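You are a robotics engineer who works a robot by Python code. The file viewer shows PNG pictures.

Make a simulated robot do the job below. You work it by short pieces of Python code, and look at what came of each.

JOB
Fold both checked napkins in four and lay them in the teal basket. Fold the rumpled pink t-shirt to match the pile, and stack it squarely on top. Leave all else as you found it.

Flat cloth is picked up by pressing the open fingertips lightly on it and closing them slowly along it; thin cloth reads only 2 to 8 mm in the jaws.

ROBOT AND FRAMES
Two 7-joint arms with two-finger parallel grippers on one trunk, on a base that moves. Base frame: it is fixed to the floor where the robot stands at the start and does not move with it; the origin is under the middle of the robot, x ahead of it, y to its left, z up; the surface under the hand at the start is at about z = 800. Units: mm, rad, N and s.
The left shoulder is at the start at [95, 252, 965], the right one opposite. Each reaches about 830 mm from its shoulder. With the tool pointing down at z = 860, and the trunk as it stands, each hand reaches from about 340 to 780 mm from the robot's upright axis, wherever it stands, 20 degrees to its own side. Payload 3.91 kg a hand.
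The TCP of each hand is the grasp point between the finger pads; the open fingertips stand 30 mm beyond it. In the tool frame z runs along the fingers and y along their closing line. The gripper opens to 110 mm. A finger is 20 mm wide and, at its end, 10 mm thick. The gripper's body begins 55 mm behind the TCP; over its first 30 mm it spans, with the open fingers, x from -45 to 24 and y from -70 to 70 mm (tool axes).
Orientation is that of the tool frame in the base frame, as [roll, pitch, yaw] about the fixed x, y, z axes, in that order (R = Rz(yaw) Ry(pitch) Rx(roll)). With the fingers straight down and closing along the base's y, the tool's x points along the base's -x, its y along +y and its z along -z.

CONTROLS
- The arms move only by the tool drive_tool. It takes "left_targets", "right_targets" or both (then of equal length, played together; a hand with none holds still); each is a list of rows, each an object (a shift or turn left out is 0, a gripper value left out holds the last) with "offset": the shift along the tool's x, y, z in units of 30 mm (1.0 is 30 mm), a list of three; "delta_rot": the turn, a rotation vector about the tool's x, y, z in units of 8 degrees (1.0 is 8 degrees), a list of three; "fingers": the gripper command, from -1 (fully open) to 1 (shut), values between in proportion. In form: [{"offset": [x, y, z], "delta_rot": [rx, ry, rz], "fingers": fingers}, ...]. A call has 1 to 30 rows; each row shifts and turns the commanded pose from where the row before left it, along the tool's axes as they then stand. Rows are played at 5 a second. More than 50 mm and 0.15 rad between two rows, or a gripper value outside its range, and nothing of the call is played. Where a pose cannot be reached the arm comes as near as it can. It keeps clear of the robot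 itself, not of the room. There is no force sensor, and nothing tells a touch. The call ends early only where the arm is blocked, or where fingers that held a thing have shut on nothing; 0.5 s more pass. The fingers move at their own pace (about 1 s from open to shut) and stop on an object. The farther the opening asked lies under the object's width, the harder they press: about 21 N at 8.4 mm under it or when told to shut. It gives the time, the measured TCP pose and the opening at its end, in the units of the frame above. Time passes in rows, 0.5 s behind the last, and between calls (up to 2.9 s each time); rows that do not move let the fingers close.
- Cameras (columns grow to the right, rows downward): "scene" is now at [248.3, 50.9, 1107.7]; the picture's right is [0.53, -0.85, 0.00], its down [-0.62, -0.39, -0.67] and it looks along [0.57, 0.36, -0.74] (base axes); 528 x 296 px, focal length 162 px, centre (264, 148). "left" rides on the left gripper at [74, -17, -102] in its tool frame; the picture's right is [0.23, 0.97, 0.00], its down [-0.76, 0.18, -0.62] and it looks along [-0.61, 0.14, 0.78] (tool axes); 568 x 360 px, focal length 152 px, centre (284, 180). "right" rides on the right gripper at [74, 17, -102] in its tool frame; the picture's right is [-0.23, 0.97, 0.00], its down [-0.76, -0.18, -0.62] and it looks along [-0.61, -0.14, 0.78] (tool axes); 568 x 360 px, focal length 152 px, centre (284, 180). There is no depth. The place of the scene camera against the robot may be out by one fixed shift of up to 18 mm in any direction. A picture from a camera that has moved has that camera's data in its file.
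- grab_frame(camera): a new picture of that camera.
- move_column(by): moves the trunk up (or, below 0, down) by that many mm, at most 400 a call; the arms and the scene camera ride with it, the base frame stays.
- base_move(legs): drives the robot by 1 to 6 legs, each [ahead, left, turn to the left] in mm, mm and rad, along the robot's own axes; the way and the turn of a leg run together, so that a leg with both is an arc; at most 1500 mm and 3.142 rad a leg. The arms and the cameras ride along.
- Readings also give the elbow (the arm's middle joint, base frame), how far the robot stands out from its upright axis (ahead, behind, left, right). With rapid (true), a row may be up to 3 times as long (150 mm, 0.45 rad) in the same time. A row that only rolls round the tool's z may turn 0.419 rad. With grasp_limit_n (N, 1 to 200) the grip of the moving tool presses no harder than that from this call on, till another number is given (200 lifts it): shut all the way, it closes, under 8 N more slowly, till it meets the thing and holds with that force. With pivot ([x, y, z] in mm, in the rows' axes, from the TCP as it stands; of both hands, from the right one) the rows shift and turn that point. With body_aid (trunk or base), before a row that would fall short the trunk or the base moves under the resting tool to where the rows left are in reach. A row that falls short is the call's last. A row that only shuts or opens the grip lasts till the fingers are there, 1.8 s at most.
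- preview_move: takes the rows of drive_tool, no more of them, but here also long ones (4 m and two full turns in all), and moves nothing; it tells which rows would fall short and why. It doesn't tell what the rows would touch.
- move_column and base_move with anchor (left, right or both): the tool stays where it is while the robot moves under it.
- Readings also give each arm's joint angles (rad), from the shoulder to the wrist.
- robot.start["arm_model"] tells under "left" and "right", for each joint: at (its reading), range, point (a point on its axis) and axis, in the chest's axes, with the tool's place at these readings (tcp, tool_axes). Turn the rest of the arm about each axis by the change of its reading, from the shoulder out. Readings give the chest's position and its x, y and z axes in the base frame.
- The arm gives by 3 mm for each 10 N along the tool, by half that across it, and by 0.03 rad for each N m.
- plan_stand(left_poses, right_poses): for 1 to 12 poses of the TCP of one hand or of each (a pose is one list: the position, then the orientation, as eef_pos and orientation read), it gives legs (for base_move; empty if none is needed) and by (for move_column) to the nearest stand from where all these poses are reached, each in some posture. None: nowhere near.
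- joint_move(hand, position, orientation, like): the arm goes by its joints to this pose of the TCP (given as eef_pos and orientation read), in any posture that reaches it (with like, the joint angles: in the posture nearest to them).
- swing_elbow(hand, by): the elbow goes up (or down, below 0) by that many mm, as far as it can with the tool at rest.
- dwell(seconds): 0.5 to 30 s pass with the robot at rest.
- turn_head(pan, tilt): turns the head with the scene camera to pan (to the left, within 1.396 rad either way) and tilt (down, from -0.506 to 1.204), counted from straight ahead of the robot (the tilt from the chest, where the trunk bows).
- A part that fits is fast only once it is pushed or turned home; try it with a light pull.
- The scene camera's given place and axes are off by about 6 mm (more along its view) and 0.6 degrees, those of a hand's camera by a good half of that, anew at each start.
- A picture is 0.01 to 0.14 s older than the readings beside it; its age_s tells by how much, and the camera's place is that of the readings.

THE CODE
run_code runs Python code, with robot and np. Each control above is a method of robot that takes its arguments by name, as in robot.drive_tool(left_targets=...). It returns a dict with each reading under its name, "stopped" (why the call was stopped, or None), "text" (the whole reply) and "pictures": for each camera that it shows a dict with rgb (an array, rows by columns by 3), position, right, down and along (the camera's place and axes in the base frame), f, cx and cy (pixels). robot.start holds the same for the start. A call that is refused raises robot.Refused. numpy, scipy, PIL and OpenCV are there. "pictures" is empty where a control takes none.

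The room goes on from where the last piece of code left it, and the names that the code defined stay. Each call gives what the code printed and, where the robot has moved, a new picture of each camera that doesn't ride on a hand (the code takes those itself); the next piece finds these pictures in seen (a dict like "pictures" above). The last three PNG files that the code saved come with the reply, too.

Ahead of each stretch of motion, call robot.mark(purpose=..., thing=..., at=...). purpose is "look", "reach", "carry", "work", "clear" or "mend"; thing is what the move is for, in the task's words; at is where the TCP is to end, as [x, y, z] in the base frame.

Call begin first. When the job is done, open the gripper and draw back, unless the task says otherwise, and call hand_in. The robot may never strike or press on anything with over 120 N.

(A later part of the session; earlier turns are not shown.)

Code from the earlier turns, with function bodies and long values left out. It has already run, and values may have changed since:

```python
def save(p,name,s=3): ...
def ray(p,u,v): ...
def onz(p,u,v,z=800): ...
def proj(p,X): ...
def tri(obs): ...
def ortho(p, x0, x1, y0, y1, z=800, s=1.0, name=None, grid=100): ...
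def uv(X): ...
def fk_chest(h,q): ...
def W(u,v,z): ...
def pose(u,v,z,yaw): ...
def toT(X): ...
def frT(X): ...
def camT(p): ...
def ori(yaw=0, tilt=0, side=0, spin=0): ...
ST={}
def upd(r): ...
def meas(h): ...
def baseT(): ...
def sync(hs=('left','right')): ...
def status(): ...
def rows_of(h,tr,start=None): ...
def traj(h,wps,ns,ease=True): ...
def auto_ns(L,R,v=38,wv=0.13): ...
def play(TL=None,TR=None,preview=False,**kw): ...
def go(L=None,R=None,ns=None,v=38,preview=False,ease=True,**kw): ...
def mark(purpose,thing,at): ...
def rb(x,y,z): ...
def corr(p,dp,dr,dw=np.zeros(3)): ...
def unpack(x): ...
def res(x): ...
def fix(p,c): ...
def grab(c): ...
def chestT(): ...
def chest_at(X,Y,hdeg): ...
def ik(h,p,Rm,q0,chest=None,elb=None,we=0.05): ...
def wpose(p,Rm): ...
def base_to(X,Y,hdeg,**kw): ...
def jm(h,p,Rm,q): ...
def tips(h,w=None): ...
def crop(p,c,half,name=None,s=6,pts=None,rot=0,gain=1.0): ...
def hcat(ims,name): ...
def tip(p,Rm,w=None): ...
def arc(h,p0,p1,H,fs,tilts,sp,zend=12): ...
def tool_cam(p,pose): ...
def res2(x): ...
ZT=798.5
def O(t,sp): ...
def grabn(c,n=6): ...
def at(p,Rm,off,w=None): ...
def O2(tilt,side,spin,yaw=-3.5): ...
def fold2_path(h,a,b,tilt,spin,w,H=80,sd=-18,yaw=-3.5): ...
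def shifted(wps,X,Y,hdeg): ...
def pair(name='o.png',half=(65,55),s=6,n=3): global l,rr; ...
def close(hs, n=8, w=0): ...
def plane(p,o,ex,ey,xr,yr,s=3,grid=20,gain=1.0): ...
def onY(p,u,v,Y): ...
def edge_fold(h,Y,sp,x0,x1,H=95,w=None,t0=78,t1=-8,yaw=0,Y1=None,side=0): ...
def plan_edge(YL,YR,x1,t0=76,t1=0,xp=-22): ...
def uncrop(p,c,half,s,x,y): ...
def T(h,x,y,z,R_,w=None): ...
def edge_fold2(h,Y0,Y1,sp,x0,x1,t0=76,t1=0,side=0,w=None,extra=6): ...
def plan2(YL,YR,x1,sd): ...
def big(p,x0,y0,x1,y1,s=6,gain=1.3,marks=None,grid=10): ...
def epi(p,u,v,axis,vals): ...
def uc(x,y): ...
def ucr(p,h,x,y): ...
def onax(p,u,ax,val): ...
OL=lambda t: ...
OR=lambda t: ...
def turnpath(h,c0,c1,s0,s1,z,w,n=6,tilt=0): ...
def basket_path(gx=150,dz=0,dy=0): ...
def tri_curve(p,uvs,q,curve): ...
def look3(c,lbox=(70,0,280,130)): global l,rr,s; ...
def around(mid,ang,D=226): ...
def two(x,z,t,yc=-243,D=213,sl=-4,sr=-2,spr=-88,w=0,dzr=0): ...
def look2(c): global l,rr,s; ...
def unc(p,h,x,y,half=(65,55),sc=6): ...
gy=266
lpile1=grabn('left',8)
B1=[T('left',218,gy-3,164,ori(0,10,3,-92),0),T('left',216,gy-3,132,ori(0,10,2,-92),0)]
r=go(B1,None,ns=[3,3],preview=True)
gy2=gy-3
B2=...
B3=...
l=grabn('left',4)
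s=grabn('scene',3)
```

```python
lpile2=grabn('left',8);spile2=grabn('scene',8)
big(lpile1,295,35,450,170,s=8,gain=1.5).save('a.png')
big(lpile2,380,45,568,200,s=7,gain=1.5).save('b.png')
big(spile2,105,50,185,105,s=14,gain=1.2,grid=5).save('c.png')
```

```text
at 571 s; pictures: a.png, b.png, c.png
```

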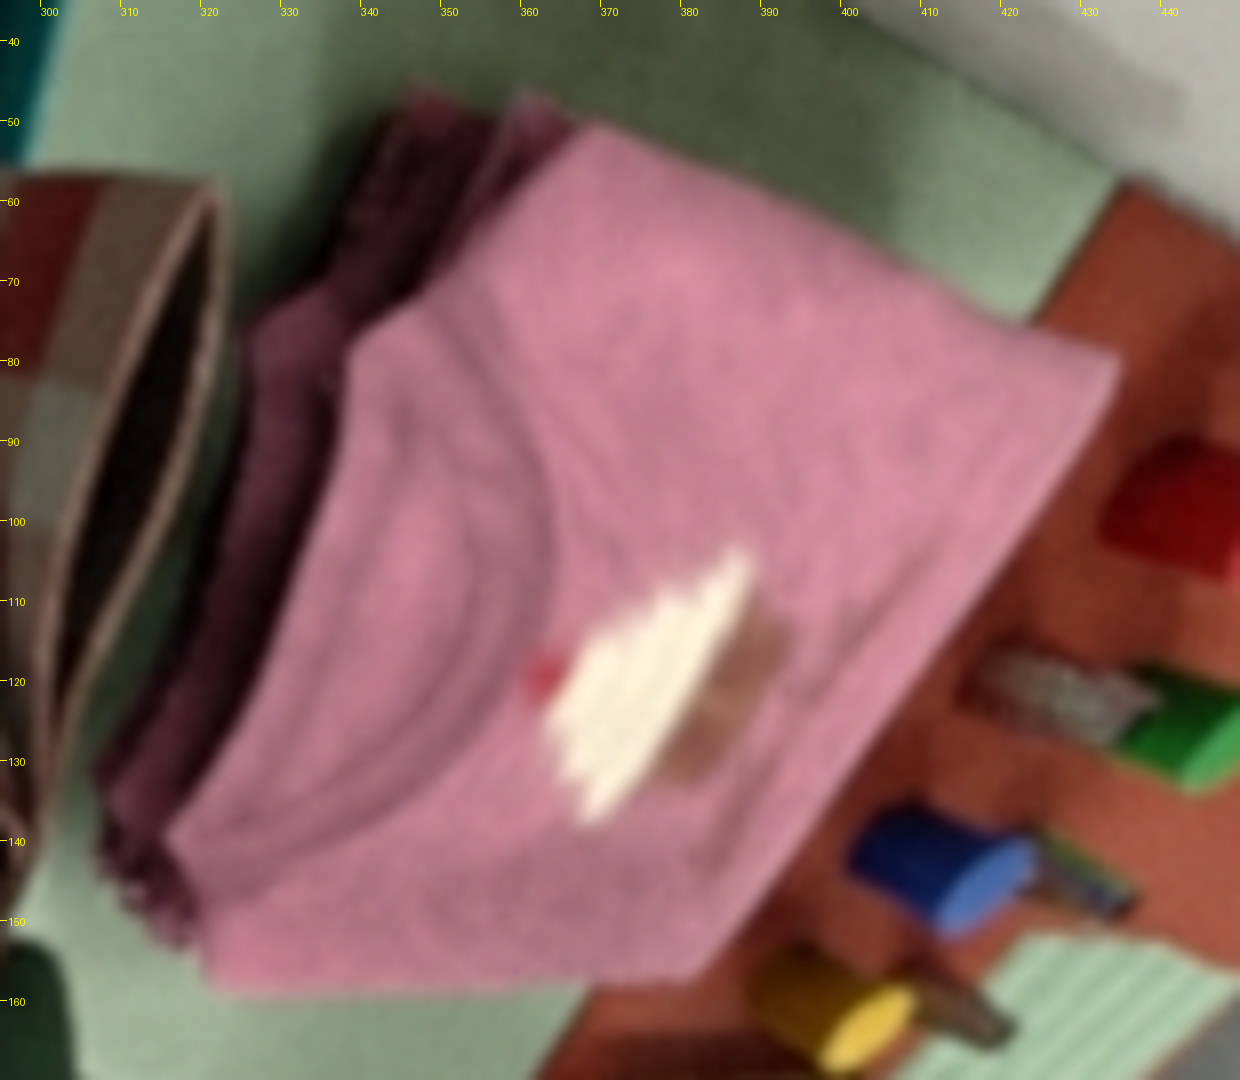

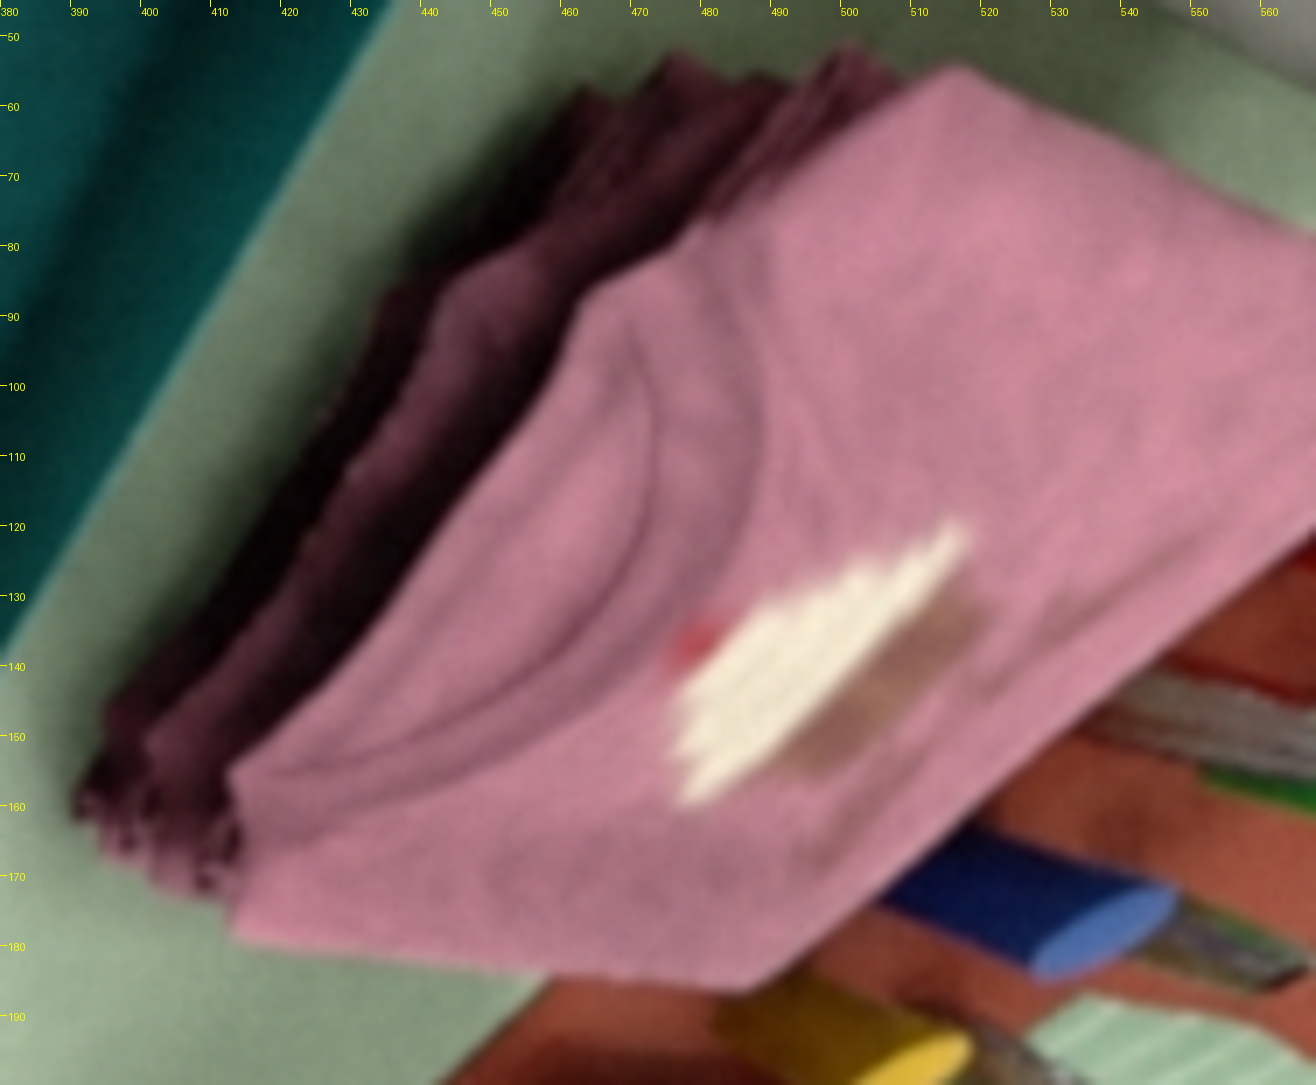

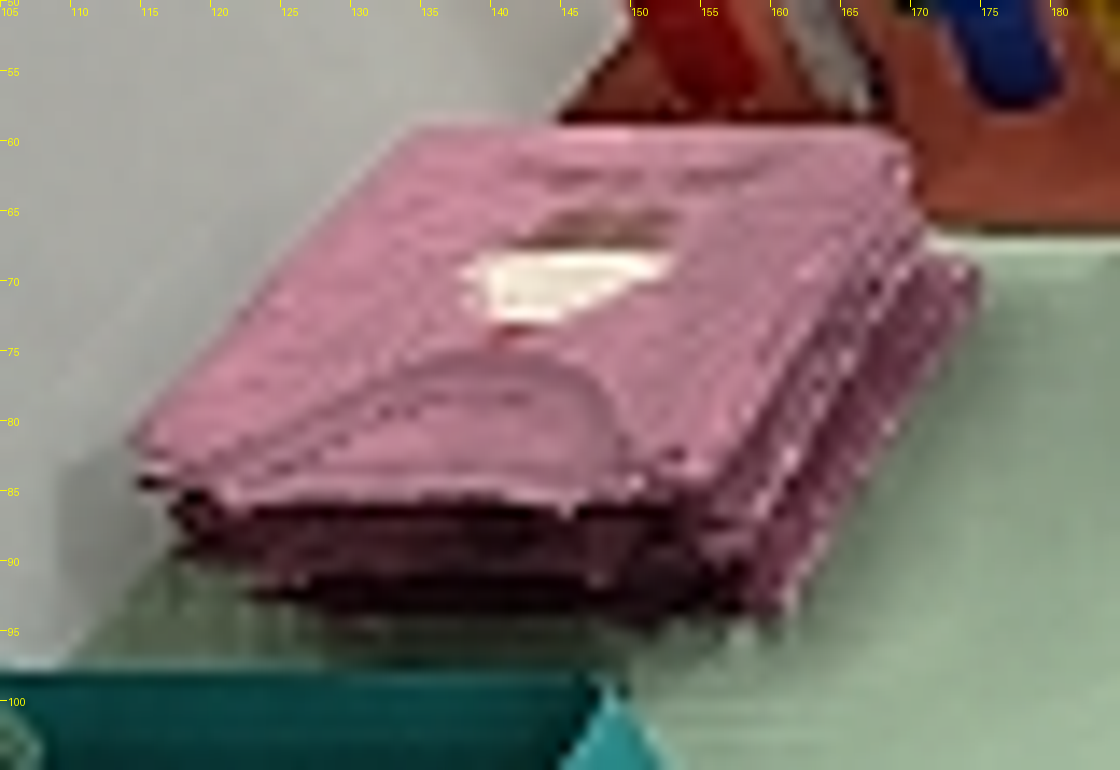

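```python
PP={}
for nm,obs in [('nearL',[(lpile1,369,50),(lpile2,516.5,54),(spile2,114,81.5)]),('farL',[(lpile1,435,79.5),(spile2,134.5,59)]),('farR',[(lpile1,381.5,157.5),(lpile2,487,186.5),(spile2,168,59)]),('nearR',[(lpile1,321,159),(lpile2,413,179),(spile2,155.5,84)]),('colL',[(lpile1,339,78.5),(lpile2,463,87.5),(spile2,121.5,86.3)]),('colR',[(lpile1,315.5,139.5),(lpile2,412.5,155.3),(spile2,145.5,86.5)]),('cherry',[(lpile1,363,120.5),(lpile2,479,137.5),(spile2,141.5,73.8)])]:
    X,e=tri(obs);PP[nm]=X;print(nm,(X-[0,0,ZT]).round(1),e)
zt=np.mean([v[2] for v in PP.values()]);print(zt-ZT)
hcat([ortho(lpile1,330,620,170,420,zt,2.6,None,20),ortho(spile2,330,620,170,420,zt,2.6,None,20)],'o.png')
```

```text
nearL [379.3 380.2  54.1] [array([1. , 1.3]), array([ 1.3, -0.3]), array([-0.1,  0.7])]
farL [569.5 381.6  53.5] [array([2.7, 1. ]), array([0.2, 1.2])]
farR [560.3 210.2  57.4] [array([1.2, 0.8]), array([2.7, 0.9]), array([0.4, 1.7])]
nearR [373.5 201.6  53.7] [array([-0.2,  0. ]), array([-0.8, -0.6]), array([-0.1, -0.5])]
colL [352.1 338.9  47.7] [array([1. , 1.4]), array([2.4, 0.2]), array([-0.2,  1.1])]
colR [351.7 238.8  47.3] [array([1.4, 0.9]), array([1.2, 0.9]), array([-0.2,  1.3])]
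cherry [437.2 288.2  54.1] [array([1.2, 0.6]), array([1.8, 0.7]), array([0.1, 1.2])]
52.54124504146114
at 571 s; pictures: o.png
```

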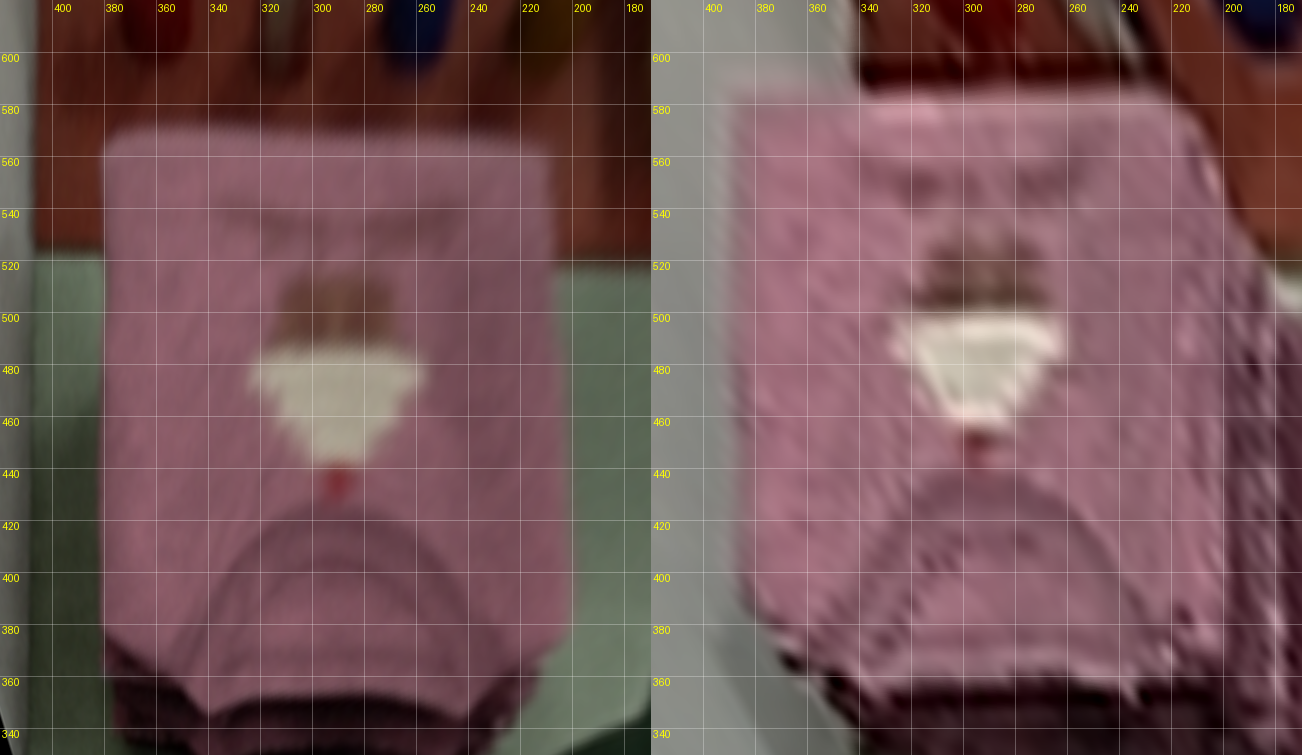

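```python
s=grabn('scene',10);rr=grabn('right',4)
big(s,195,55,270,108,s=16,gain=1.2,grid=5).save('s.png')
big(lpile2,0,110,260,300,s=5,gain=1.8).save('l.png')
print({k:v for k,v in robot.start.items() if k not in('pictures','arm_model','text')})
print(ST)
print(robot.start['text'][:3000])
```

```text
{'stopped': None, 'clock': 0.0, 'left_eef_pos': [347.1, 451.8, 1023.1], 'left_orientation': [3.14, -0.005, -3.135], 'left_grip_width': 110.0, 'left_joint angles': [1.028, 2.166, 0.012, 1.962, 2.253, -1.723, 0.339], 'left_elbow': [56.0, 527.0, 1149.0], 'right_eef_pos': [505.3, 8.7, 989.2], 'right_orientation': [-3.139, 0.003, 3.136], 'right_grip_width': 110.0, 'right_joint angles': [2.704, 0.148, -1.56, 1.386, -1.122, 1.731, -1.859], 'right_elbow': [391.9, -271.0, 1118.0], 'trunk travel left (down, up)': [-223.0, 291.0], 'robot x, y, heading': [-1.7, 1.3, 0.001], 'stands out': [550.0, 320.0, 600.0, 330.0], 'chest position': [79.4, 0.2, 976.7], 'chest axes': [[0.7917, 0.0, -0.6109], [0.0, 1.0, 0.0], [0.6109, 0.0, 0.7917]], 'head pan, tilt': [0.564, 0.831]}
{'stopped': None, 'text': "clock: 570.9\nleft_eef_pos: [894.9, 535.5, 947.8]\nleft_orientation: [3.039, -0.1, 0.386]\nleft_grip_width: 30.0\nleft_joint angles: [1.749, 1.018, -1.023, 1.367, 1.222, -1.73, -1.318]\nleft_elbow: [810.0, 842.0, 1072.0]\nright_eef_pos: [222.5, 271.8, 938.5]\nright_orientation: [-2.756, 0.082, -2.733]\nright_grip_width: 50.4\nright_joint angles: [1.396, 0.635, -0.651, 1.857, 0.895, -1.791, -0.826]\nright_elbow: [-62.1, 448.1, 964.1]\nleft joints allow a turn about the tool's z of: [1.571, -4.363]\ntrunk travel left (down, up): [-382.0, 132.0]\nrobot x, y, heading: [226.2, 888.1, -1.194]\nstands out: [630.0, 300.0, 600.0, 510.0]\nchest position: [247.7, 842.6, 1127.5]\nchest axes: [[0.3274, -0.8167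, -0.4752], [0.9282, 0.3721, 0.0], [0.1768, -0.4411, 0.8799]]\nhead pan, tilt: [0.0, 0.951]", 'clock': 570.9, 'left_eef_pos': [894.9, 535.5, 947.8], 'left_orientation': [3.039, -0.1, 0.386], 'left_grip_width': 30.0, 'left_joint angles': [1.749, 1.018, -1.023, 1.367, 1.222, -1.73, -1.318], 'left_elbow': [810.0, 842.0, 1072.0], 'right_eef_pos': [222.5, 271.8, 938.5], 'right_orientation': [-2.756, 0.082, -2.733], 'right_grip_width': 50.4, 'right_joint angles': [1.396, 0.635, -0.651, 1.857, 0.895, -1.791, -0.826], 'right_elbow': [-62.1, 448.1, 964.1], 'trunk travel left (down, up)': [-382.0, 132.0], 'robot x, y, heading': [226.2, 888.1, -1.194], 'stands out': [630.0, 300.0, 600.0, 510.0], 'chest position': [247.7, 842.6, 1127.5], 'chest axes': [[0.3274, -0.8167, -0.4752], [0.9282, 0.3721, 0.0], [0.1768, -0.4411, 0.8799]], 'head pan, tilt': [0.0, 0.951], "left joints allow a turn about the tool's z of": [1.571, -4.363], 'cut short': 'leg 2', "right joints allow a turn about the tool's z of": [4.014, -2.269]}
clock: 0.0
left_eef_pos: [347.1, 451.8, 1023.1]
left_orientation: [3.14, -0.005, -3.135]
left_grip_width: 110.0
left_joint angles: [1.028, 2.166, 0.012, 1.962, 2.253, -1.723, 0.339]
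left_elbow: [56.0, 527.0, 1149.0]
right_eef_pos: [505.3, 8.7, 989.2]
right_orientation: [-3.139, 0.003, 3.136]
right_grip_width: 110.0
right_joint angles: [2.704, 0.148, -1.56, 1.386, -1.122, 1.731, -1.859]
right_elbow: [391.9, -271.0, 1118.0]
trunk travel left (down, up): [-223.0, 291.0]
robot x, y, heading: [-1.7, 1.3, 0.001]
stands out: [550.0, 320.0, 600.0, 330.0]
chest position: [79.4, 0.2, 976.7]
chest axes: [[0.7917, 0.0, -0.6109], [0.0, 1.0, 0.0], [0.6109, 0.0, 0.7917]]
head pan, tilt: [0.564, 0.831]
at 571 s; pictures: s.png, l.png
```

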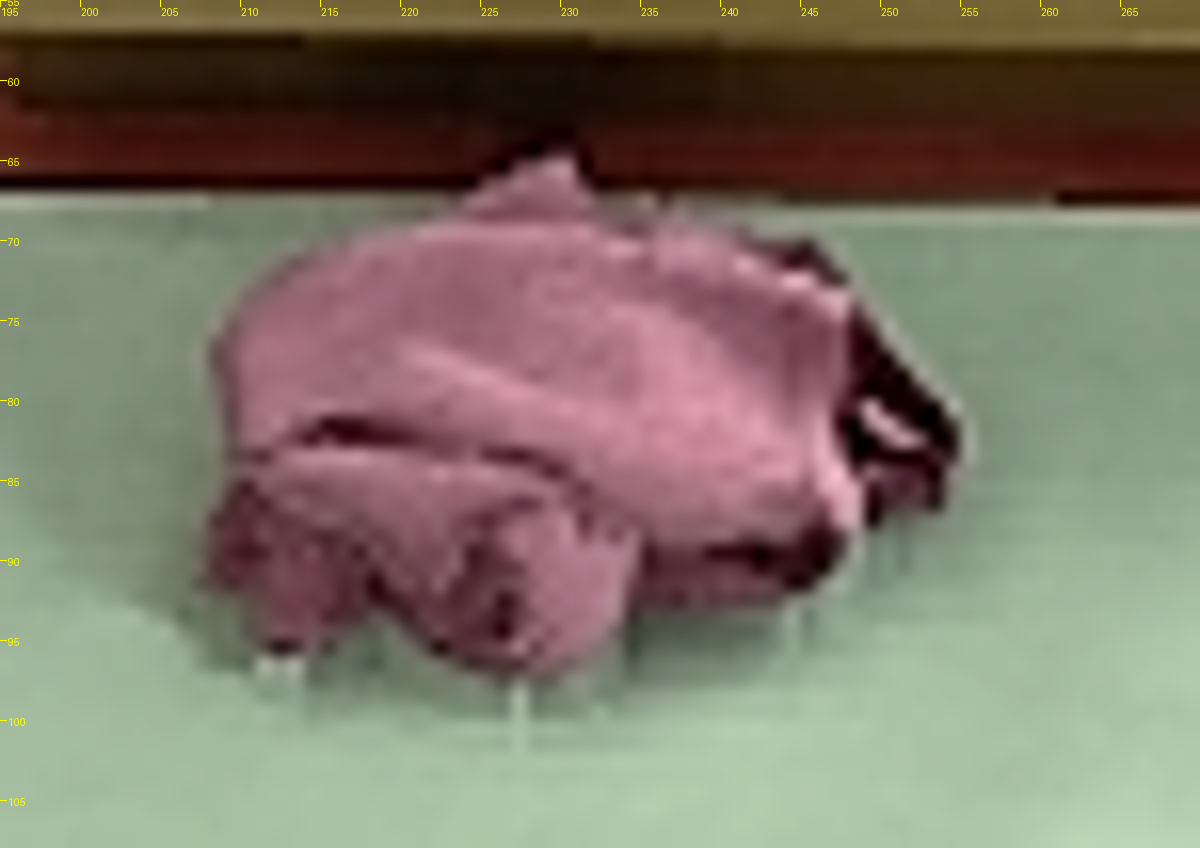

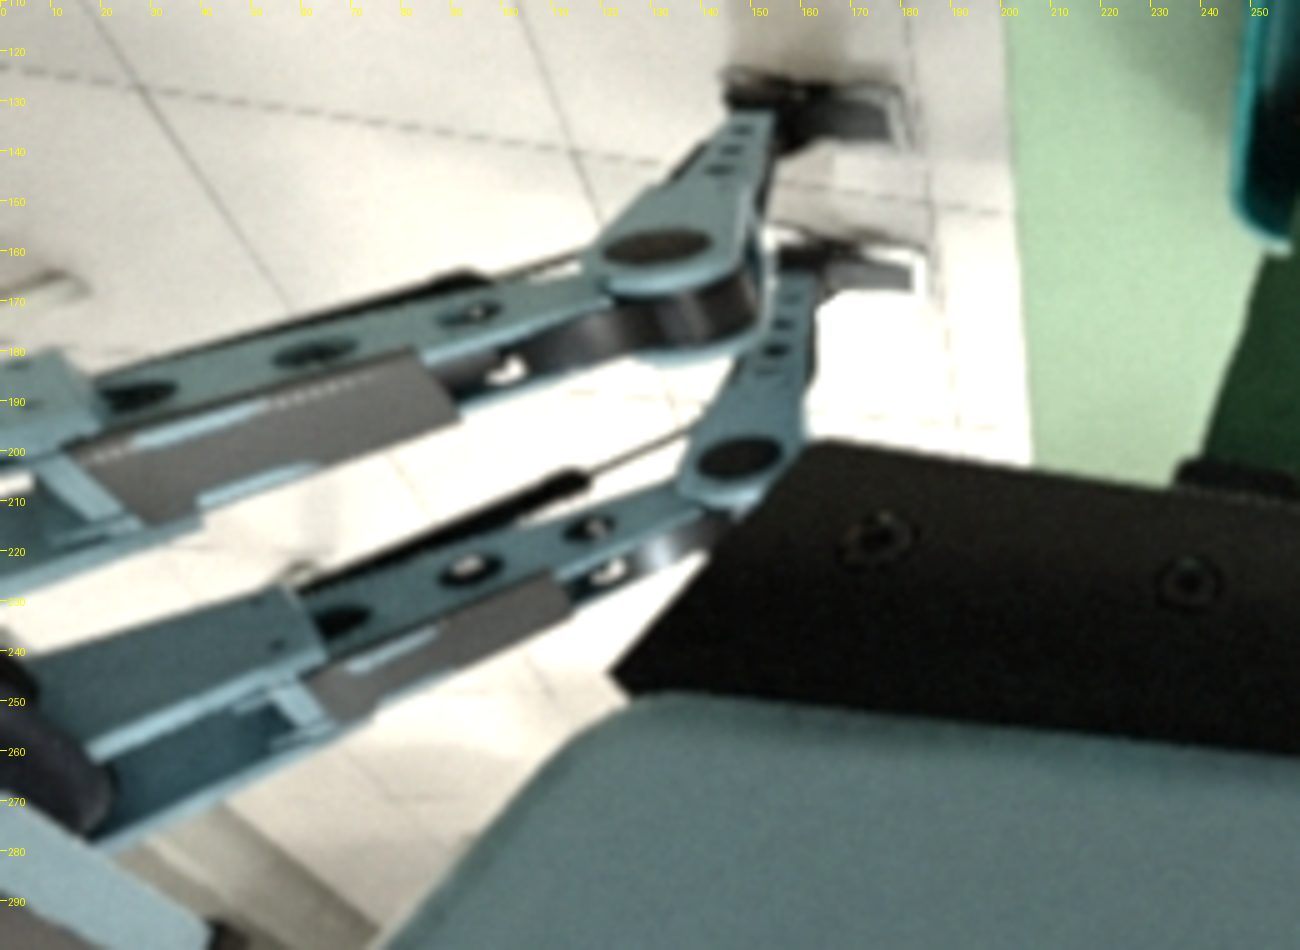

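```python
La=[T('left',190,120,150,ori(0,10,0,-90),50),T('left',245,0,150,ori(0,14,-6,-90),70)]
Ra=[T('right',190,-390,135,ori(0,18,5,90),60),T('right',245,-270,150,ori(0,14,6,90),70)]
r=go(La,Ra,ns=[4,4],preview=True)
if 'every row' in r['text']:
    mark('reach','rumpled pink t-shirt',[420,-200,ZT+80])
    go(La,Ra,ns=[4,4]);base_to(-270,-240,0);status()
    l=grabn('left',6);rr=grabn('right',6);s=grabn('scene',6)
    save(l,'l.png',2);save(rr,'r.png',2);crop(s,[450,-90,ZT+30],(50,35),'s.png',s=10,gain=1.2)
```

```text
PREVIEW every row is in reach
base stop: None
left tcp [420.9  24.6 976.1] cmd-meas [0. 0. 0.] dang 0.000 w 70.0 elb [  98.  152. 1075.] q [ 1.87  0.5  -1.01  1.08  1.17 -1.62 -1.12]
right tcp [ 420.2 -252.2  979.4] cmd-meas [0. 0. 0.] dang 0.000 w 70.4 elb [ 125. -434. 1079.] q [ 1.89 -0.1  -0.83  0.75  0.8  -1.65 -0.94]
base [-270. -238.] 0.0 out [740.0, 300.0, 470.0, 310.0] chest [-220. -237. 1128.] t 574.9
at 575 s; pictures: scene, l.png, r.png, s.png
```

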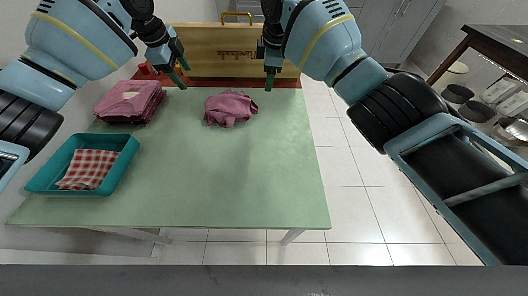

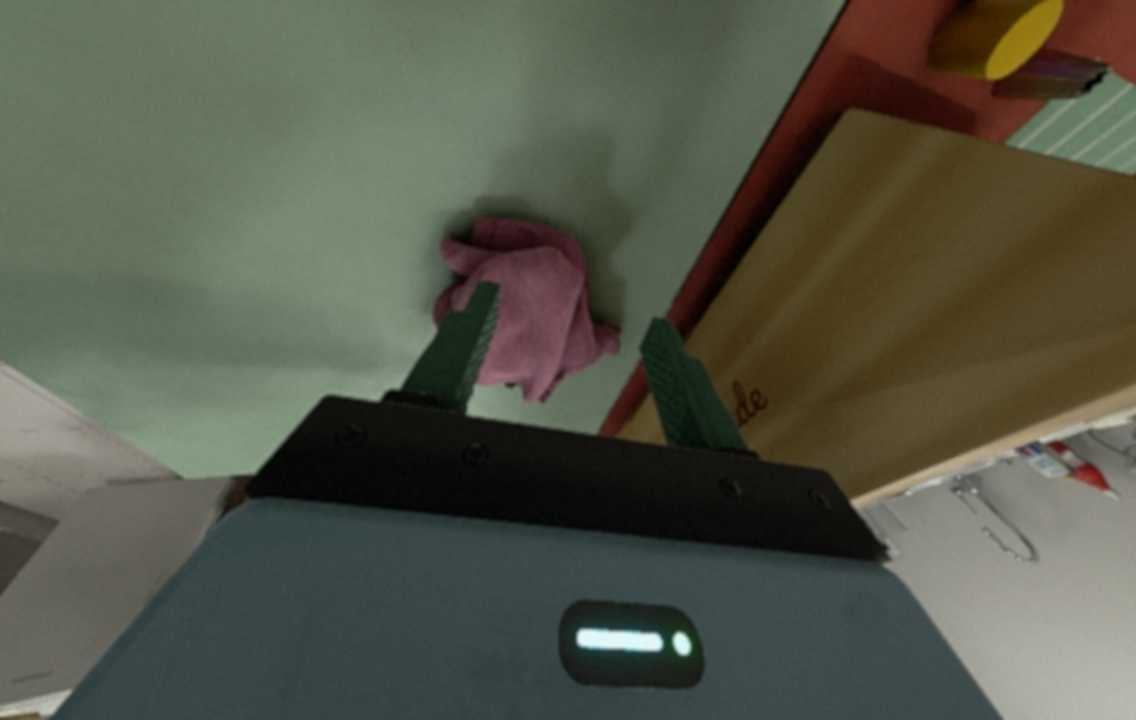

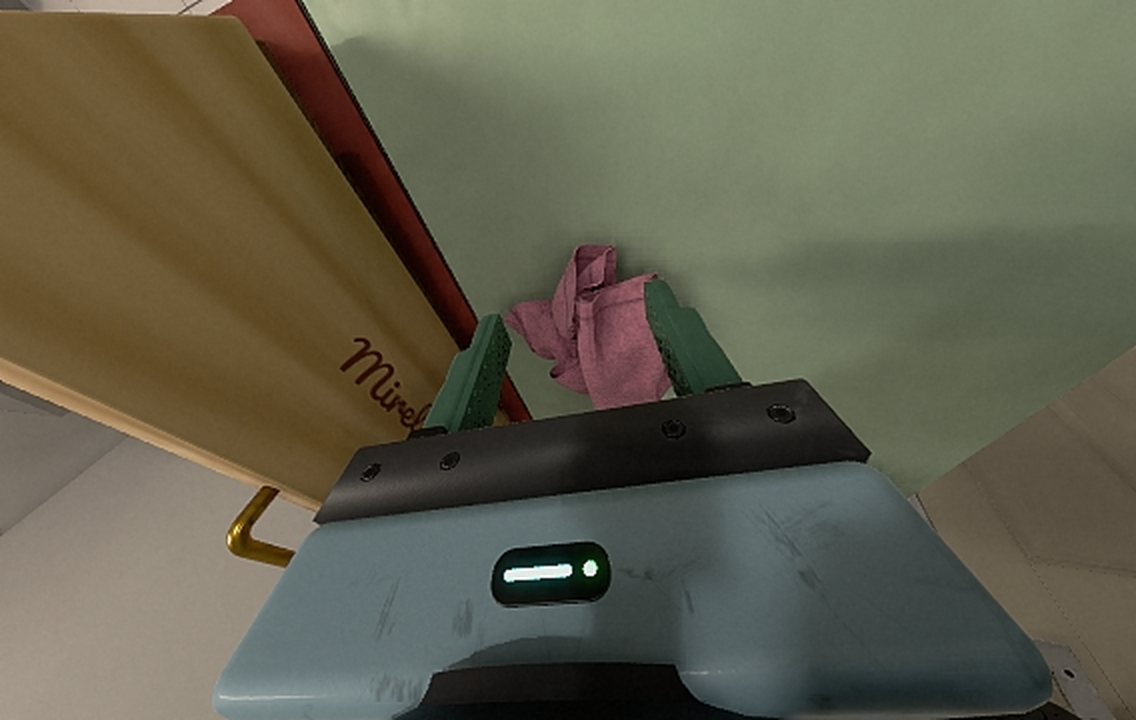

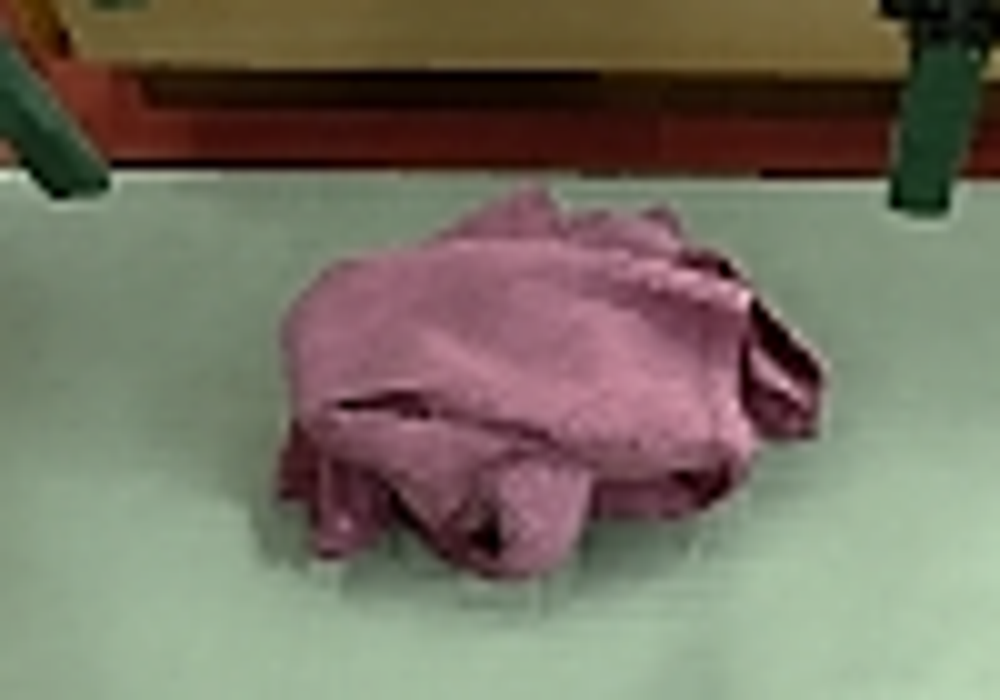

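```python
l=grabn('left',10);rr=grabn('right',10)
big(rr,245,115,345,210,s=11,gain=1.4).save('r.png')
big(l,210,100,320,210,s=9,gain=1.8).save('l.png')
hcat([ortho(l,310,590,-230,50,ZT+35,2.2,None,20),ortho(s,310,590,-230,50,ZT+35,2.2,None,20),ortho(rr,310,590,-230,50,ZT+35,2.2,None,20)],'o.png')
lsh,rsh,ssh=l,rr,s
```

```text
at 575 s; pictures: r.png, l.png, o.png
```

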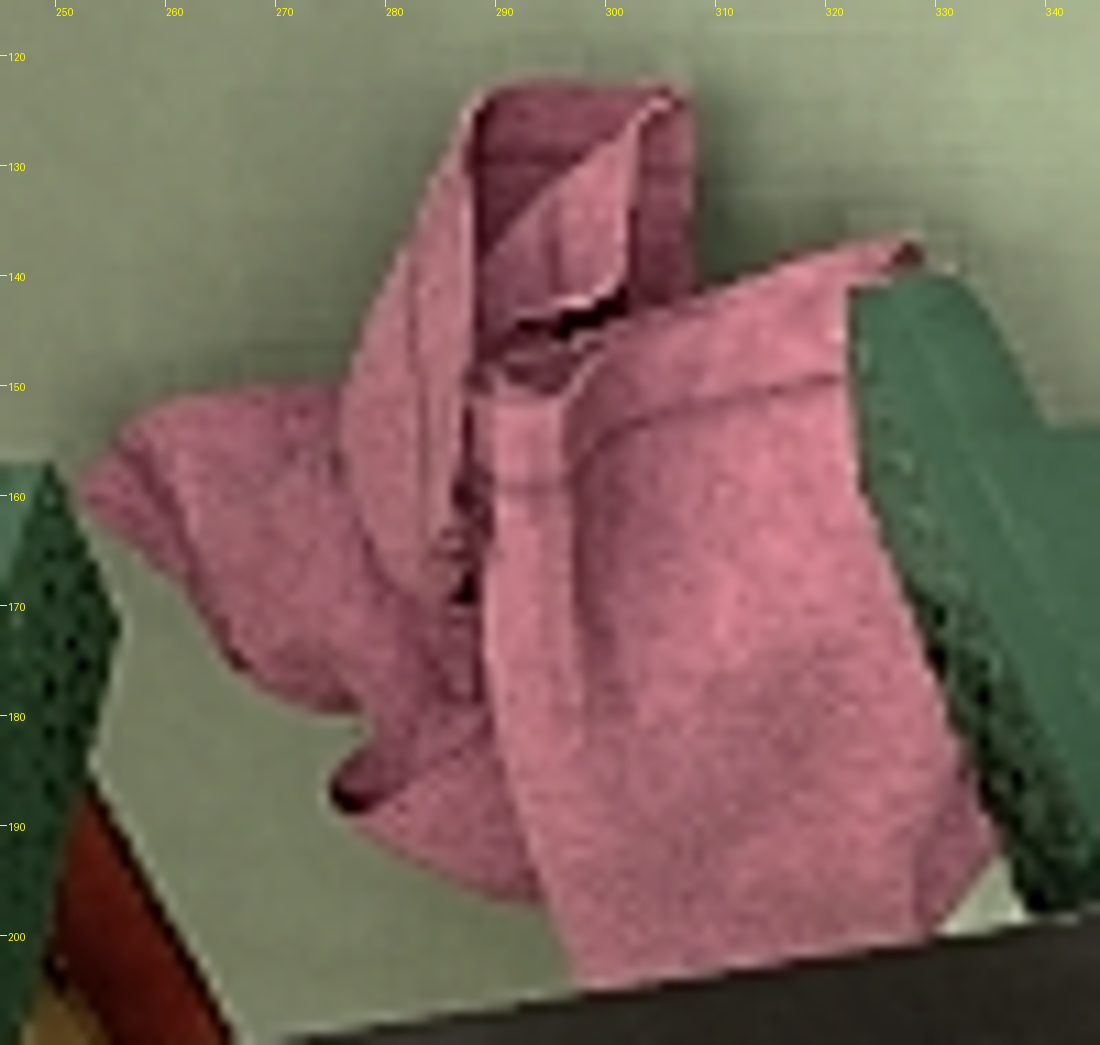

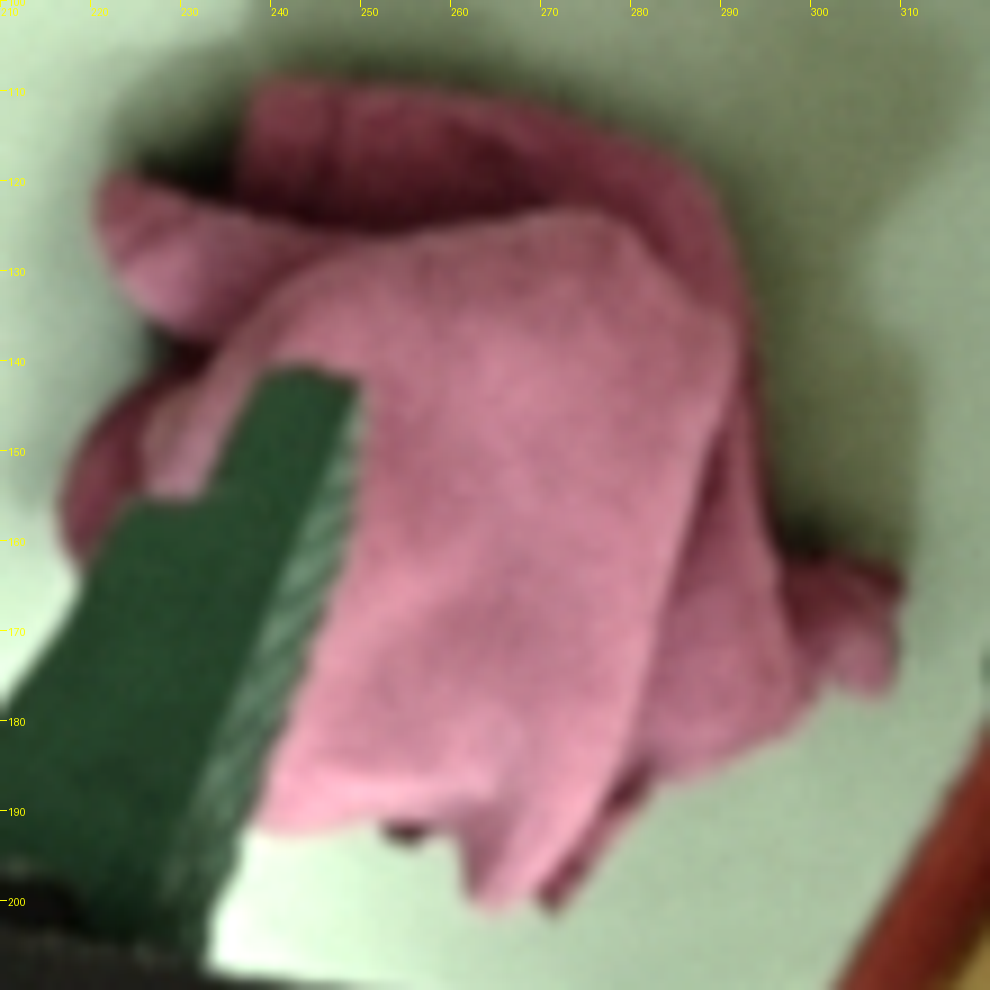

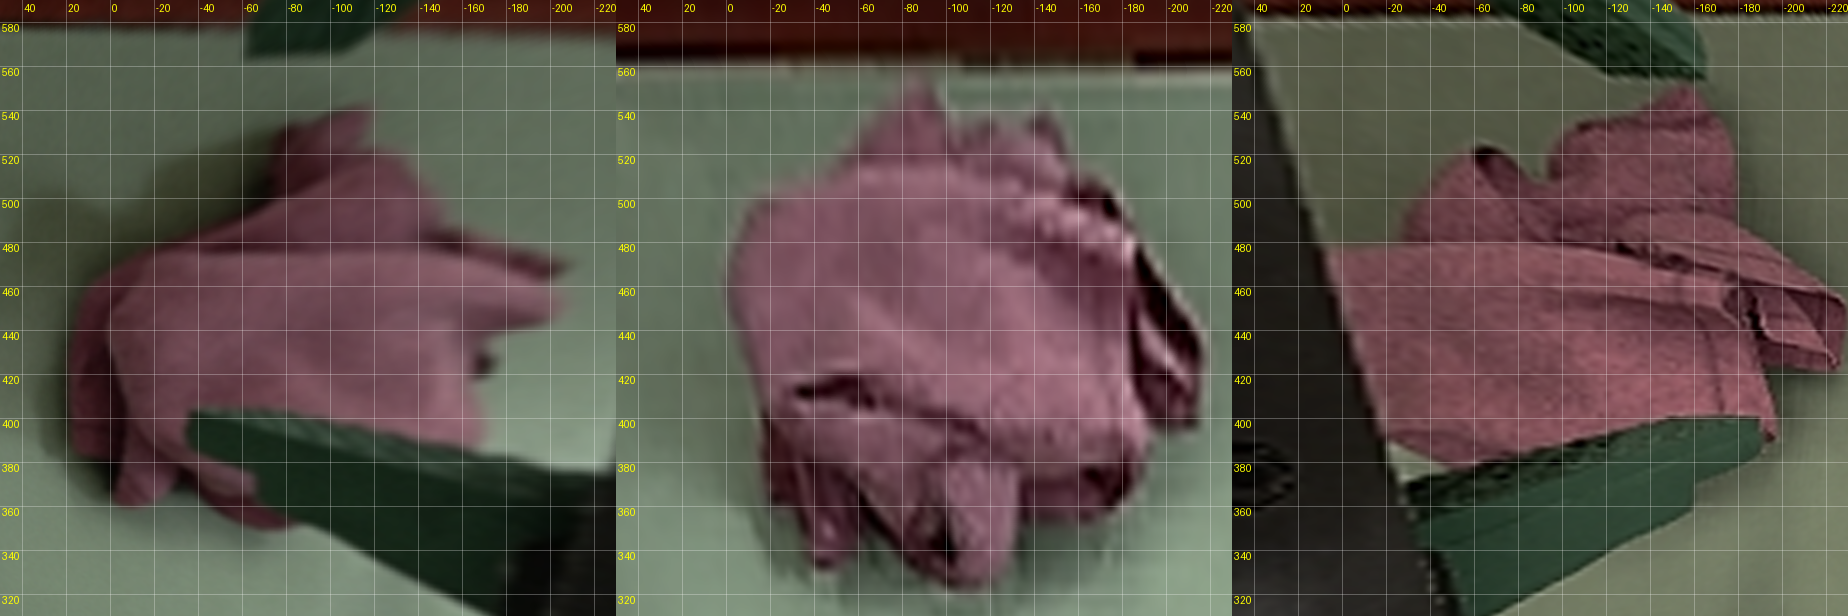

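```python
Ra=[T('right',415,-228,62,ori(0,8,28,90),60)]
r=go(None,Ra,ns=[5],preview=True)
if 'every row' in r['text']:
    go(None,Ra,ns=[5]);status()
    rr=grabn('right',10);rsh2=rr
    u=proj(rr,[430,-180,ZT+25])[0];print(u)
    big(rr,int(u[0])-75,int(u[1])-55,int(u[0])+65,int(u[1])+55,s=9,gain=1.5).save('r.png')
```

```text
PREVIEW every row is in reach
left tcp [420.9  24.4 976.6] cmd-meas [ 0.1  0.2 -0.5] dang 0.000 w 70.0 elb [  99.  153. 1075.] q [ 1.87  0.5  -1.01  1.08  1.17 -1.62 -1.12]
right tcp [ 410.3 -242.   889.7] cmd-meas [ 1.  -0.1 -0.6] dang 0.006 w 60.4 elb [ 111. -461. 1005.] q [ 1.65 -0.03 -0.66  0.81  0.96 -1.46 -1.08]
base [-270. -238.] 0.0 out [740.0, 300.0, 470.0, 320.0] chest [-220. -237. 1128.] t 576.8
[282.62378668 150.11029839]
at 577 s; pictures: scene, r.png
```

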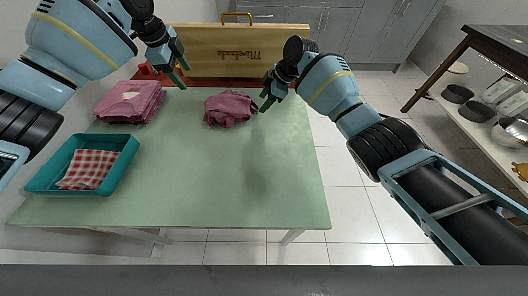

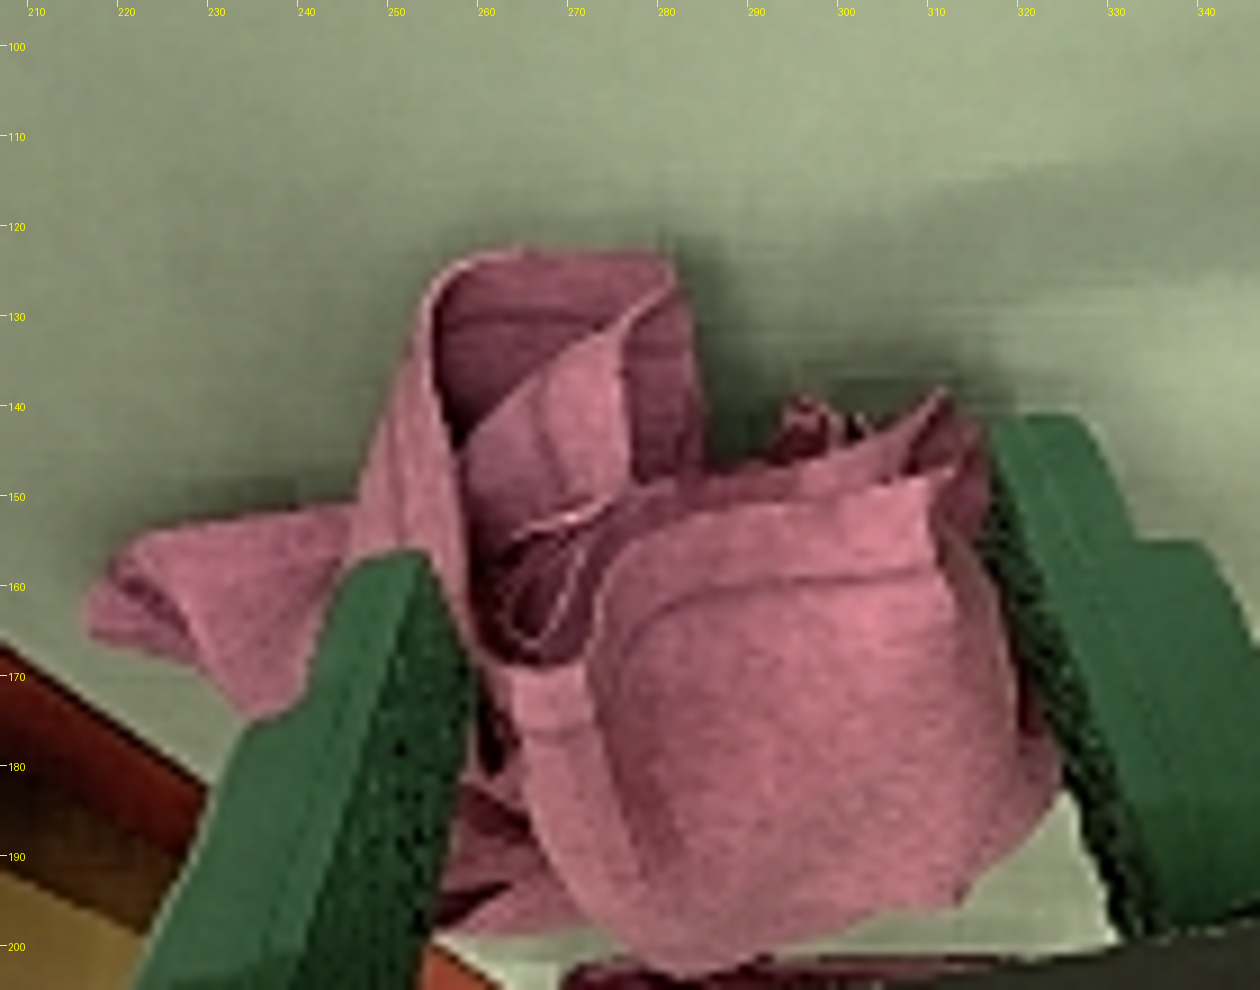

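```python
s=grabn('scene',8)
for nm,obs in [('C2',[(rsh,307,123.5),(rsh2,281,123)]),('inner',[(rsh,302.5,127),(rsh2,276,131.5)]),('outer',[(rsh,288,125.5),(rsh2,255,128)]),('top',[(rsh,293,151),(rsh2,267.5,169)]),('C1',[(rsh,328,138),(rsh2,311,147.5)]),('farcuff',[(rsh,252,160),(rsh2,216.5,164)]),('inner2',[(rsh,301.5,141.5),(rsh2,277,149)])]:
    X,e=tri(obs);PP[nm]=X;print(nm,(X-[0,0,ZT]).round(1),e)
big(s,225,85,275,130,s=18,gain=1.3,grid=5,marks=[(PP[k],k) for k in['C2','inner','outer','top','C1','farcuff','inner2']]).save('s.png')
```

```text
C2 [ 427.3 -209.5    3.3] [array([0.3, 0. ]), array([-0.4,  0. ])]
inner [ 433.4 -210.6   17.1] [array([0.5, 0. ]), array([-0.7,  0. ])]
outer [ 461.5 -212.8    9.4] [array([0.5, 0.1]), array([-0.7, -0. ])]
top [ 447.8 -189.4   58.5] [array([0.5, 0.1]), array([-0.7,  0. ])]
C1 [ 390.3 -194.7   34.8] [array([ 0.1, -0. ]), array([-0.2,  0. ])]
farcuff [ 563.7 -142.2   16.7] [array([0.5, 0.1]), array([-0.7, -0.1])]
inner2 [ 437.2 -187.7   27.6] [array([0.5, 0. ]), array([-0.7,  0. ])]
at 577 s; pictures: s.png
```

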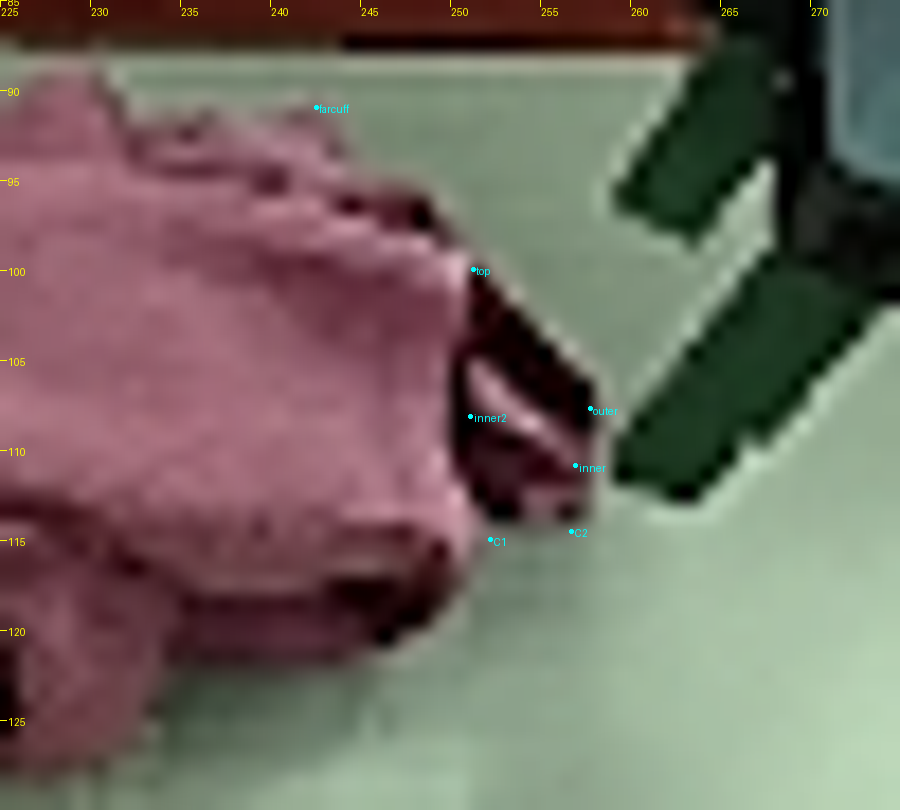

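```python
Rr=ori(0,2,37,90)
Ra=[T('right',446,-232,34,Rr,66),T('right',446,-212,9,Rr,66),T('right',446,-194,6.5,Rr,66)]
r=go(None,Ra,ns=[3,2,2],preview=True)
if 'every row' in r['text']:
    mark('reach','rumpled pink t-shirt',Ra[-1][0])
    go(None,Ra,ns=[3,2,2]);status()
    rr=grabn('right',4);I0=crop(rr,tips('right').mean(0),(70,55),s=6,gain=1.5)
    I0.save('r.png')
```

```text
PREVIEW right hand would fall short: row 3, 4, 5, 6 (row 3: the arm is stretched; short by 17.0 mm and 0.07 rad; the last pose is in reach with the trunk moved by -150.0 mm; with body_aid the robot looks for a place from which the rows are in reach)
at 577 s; pictures: scene
```

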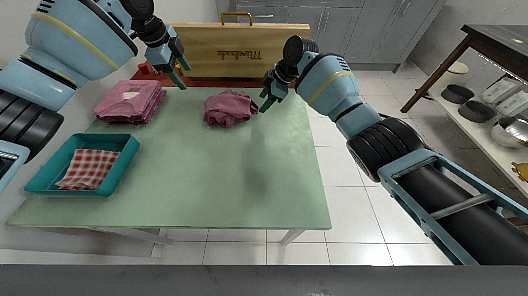

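```python
Rr=ori(-17,3,37,90)
Ra=[T('right',437,-232,34,Rr,66),T('right',443,-212,9.5,Rr,66),T('right',449,-194,7.5,Rr,66)]
r=go(None,Ra,ns=[3,2,2],preview=True)
if 'every row' in r['text']:
    mark('reach','rumpled pink t-shirt',Ra[-1][0])
    go(None,Ra,ns=[3,2,2]);status()
    rr=grabn('right',4);I0=crop(rr,tips('right').mean(0),(70,55),s=7,gain=1.5)
    I0.save('r.png')
```

```text
PREVIEW every row is in reach
left tcp [420.9  24.3 976.6] cmd-meas [ 0.   0.3 -0.5] dang 0.001 w 70.0 elb [  99.  151. 1075.] q [ 1.87  0.5  -1.01  1.08  1.17 -1.62 -1.12]
right tcp [ 440.6 -211.3  833.4] cmd-meas [ 1.9  0.4 -1.1] dang 0.004 w 64.4 elb [ 109. -417. 1019.] q [ 1.68 -0.17 -0.56  0.4   0.97 -1.13 -1.05]
base [-270. -238.] 0.0 out [760.0, 300.0, 470.0, 320.0] chest [-220. -237. 1128.] t 578.7
at 579 s; pictures: scene, r.png
```

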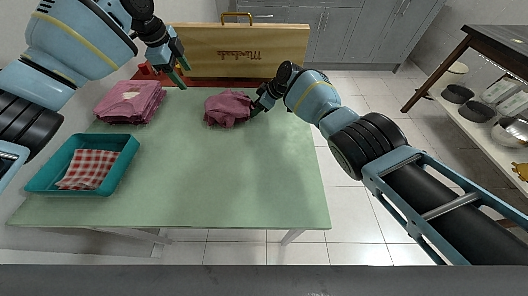

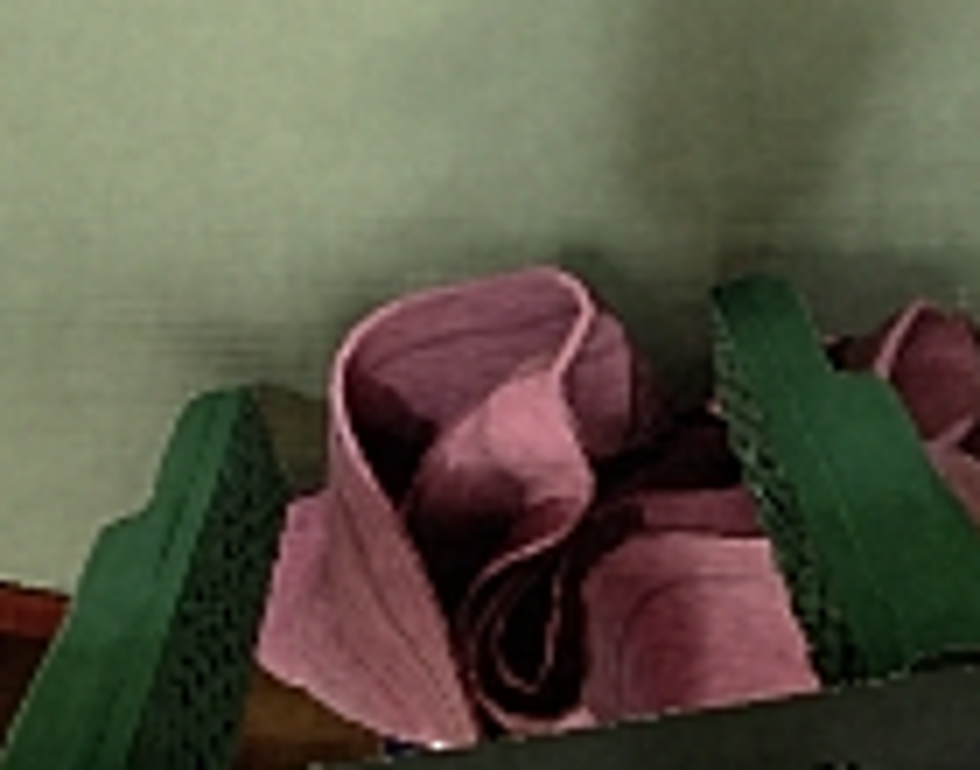

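```python
close(['right'],8);status()
rr=grabn('right',4);crop(rr,tips('right').mean(0),(70,55),'r.png',s=7,gain=1.5)
```

```text
left tcp [420.9  24.4 976.6] cmd-meas [ 0.1  0.2 -0.5] dang 0.001 w 70.0 elb [  99.  151. 1075.] q [ 1.87  0.5  -1.01  1.08  1.17 -1.62 -1.12]
right tcp [ 440.4 -210.9  833.5] cmd-meas [ 2.1 -0.  -1.5] dang 0.004 w 3.8 elb [ 108. -416. 1019.] q [ 1.68 -0.17 -0.56  0.4   0.97 -1.13 -1.05]
base [-270. -238.] 0.0 out [760.0, 300.0, 470.0, 320.0] chest [-220. -237. 1128.] t 582.6
at 583 s; pictures: scene, r.png
```

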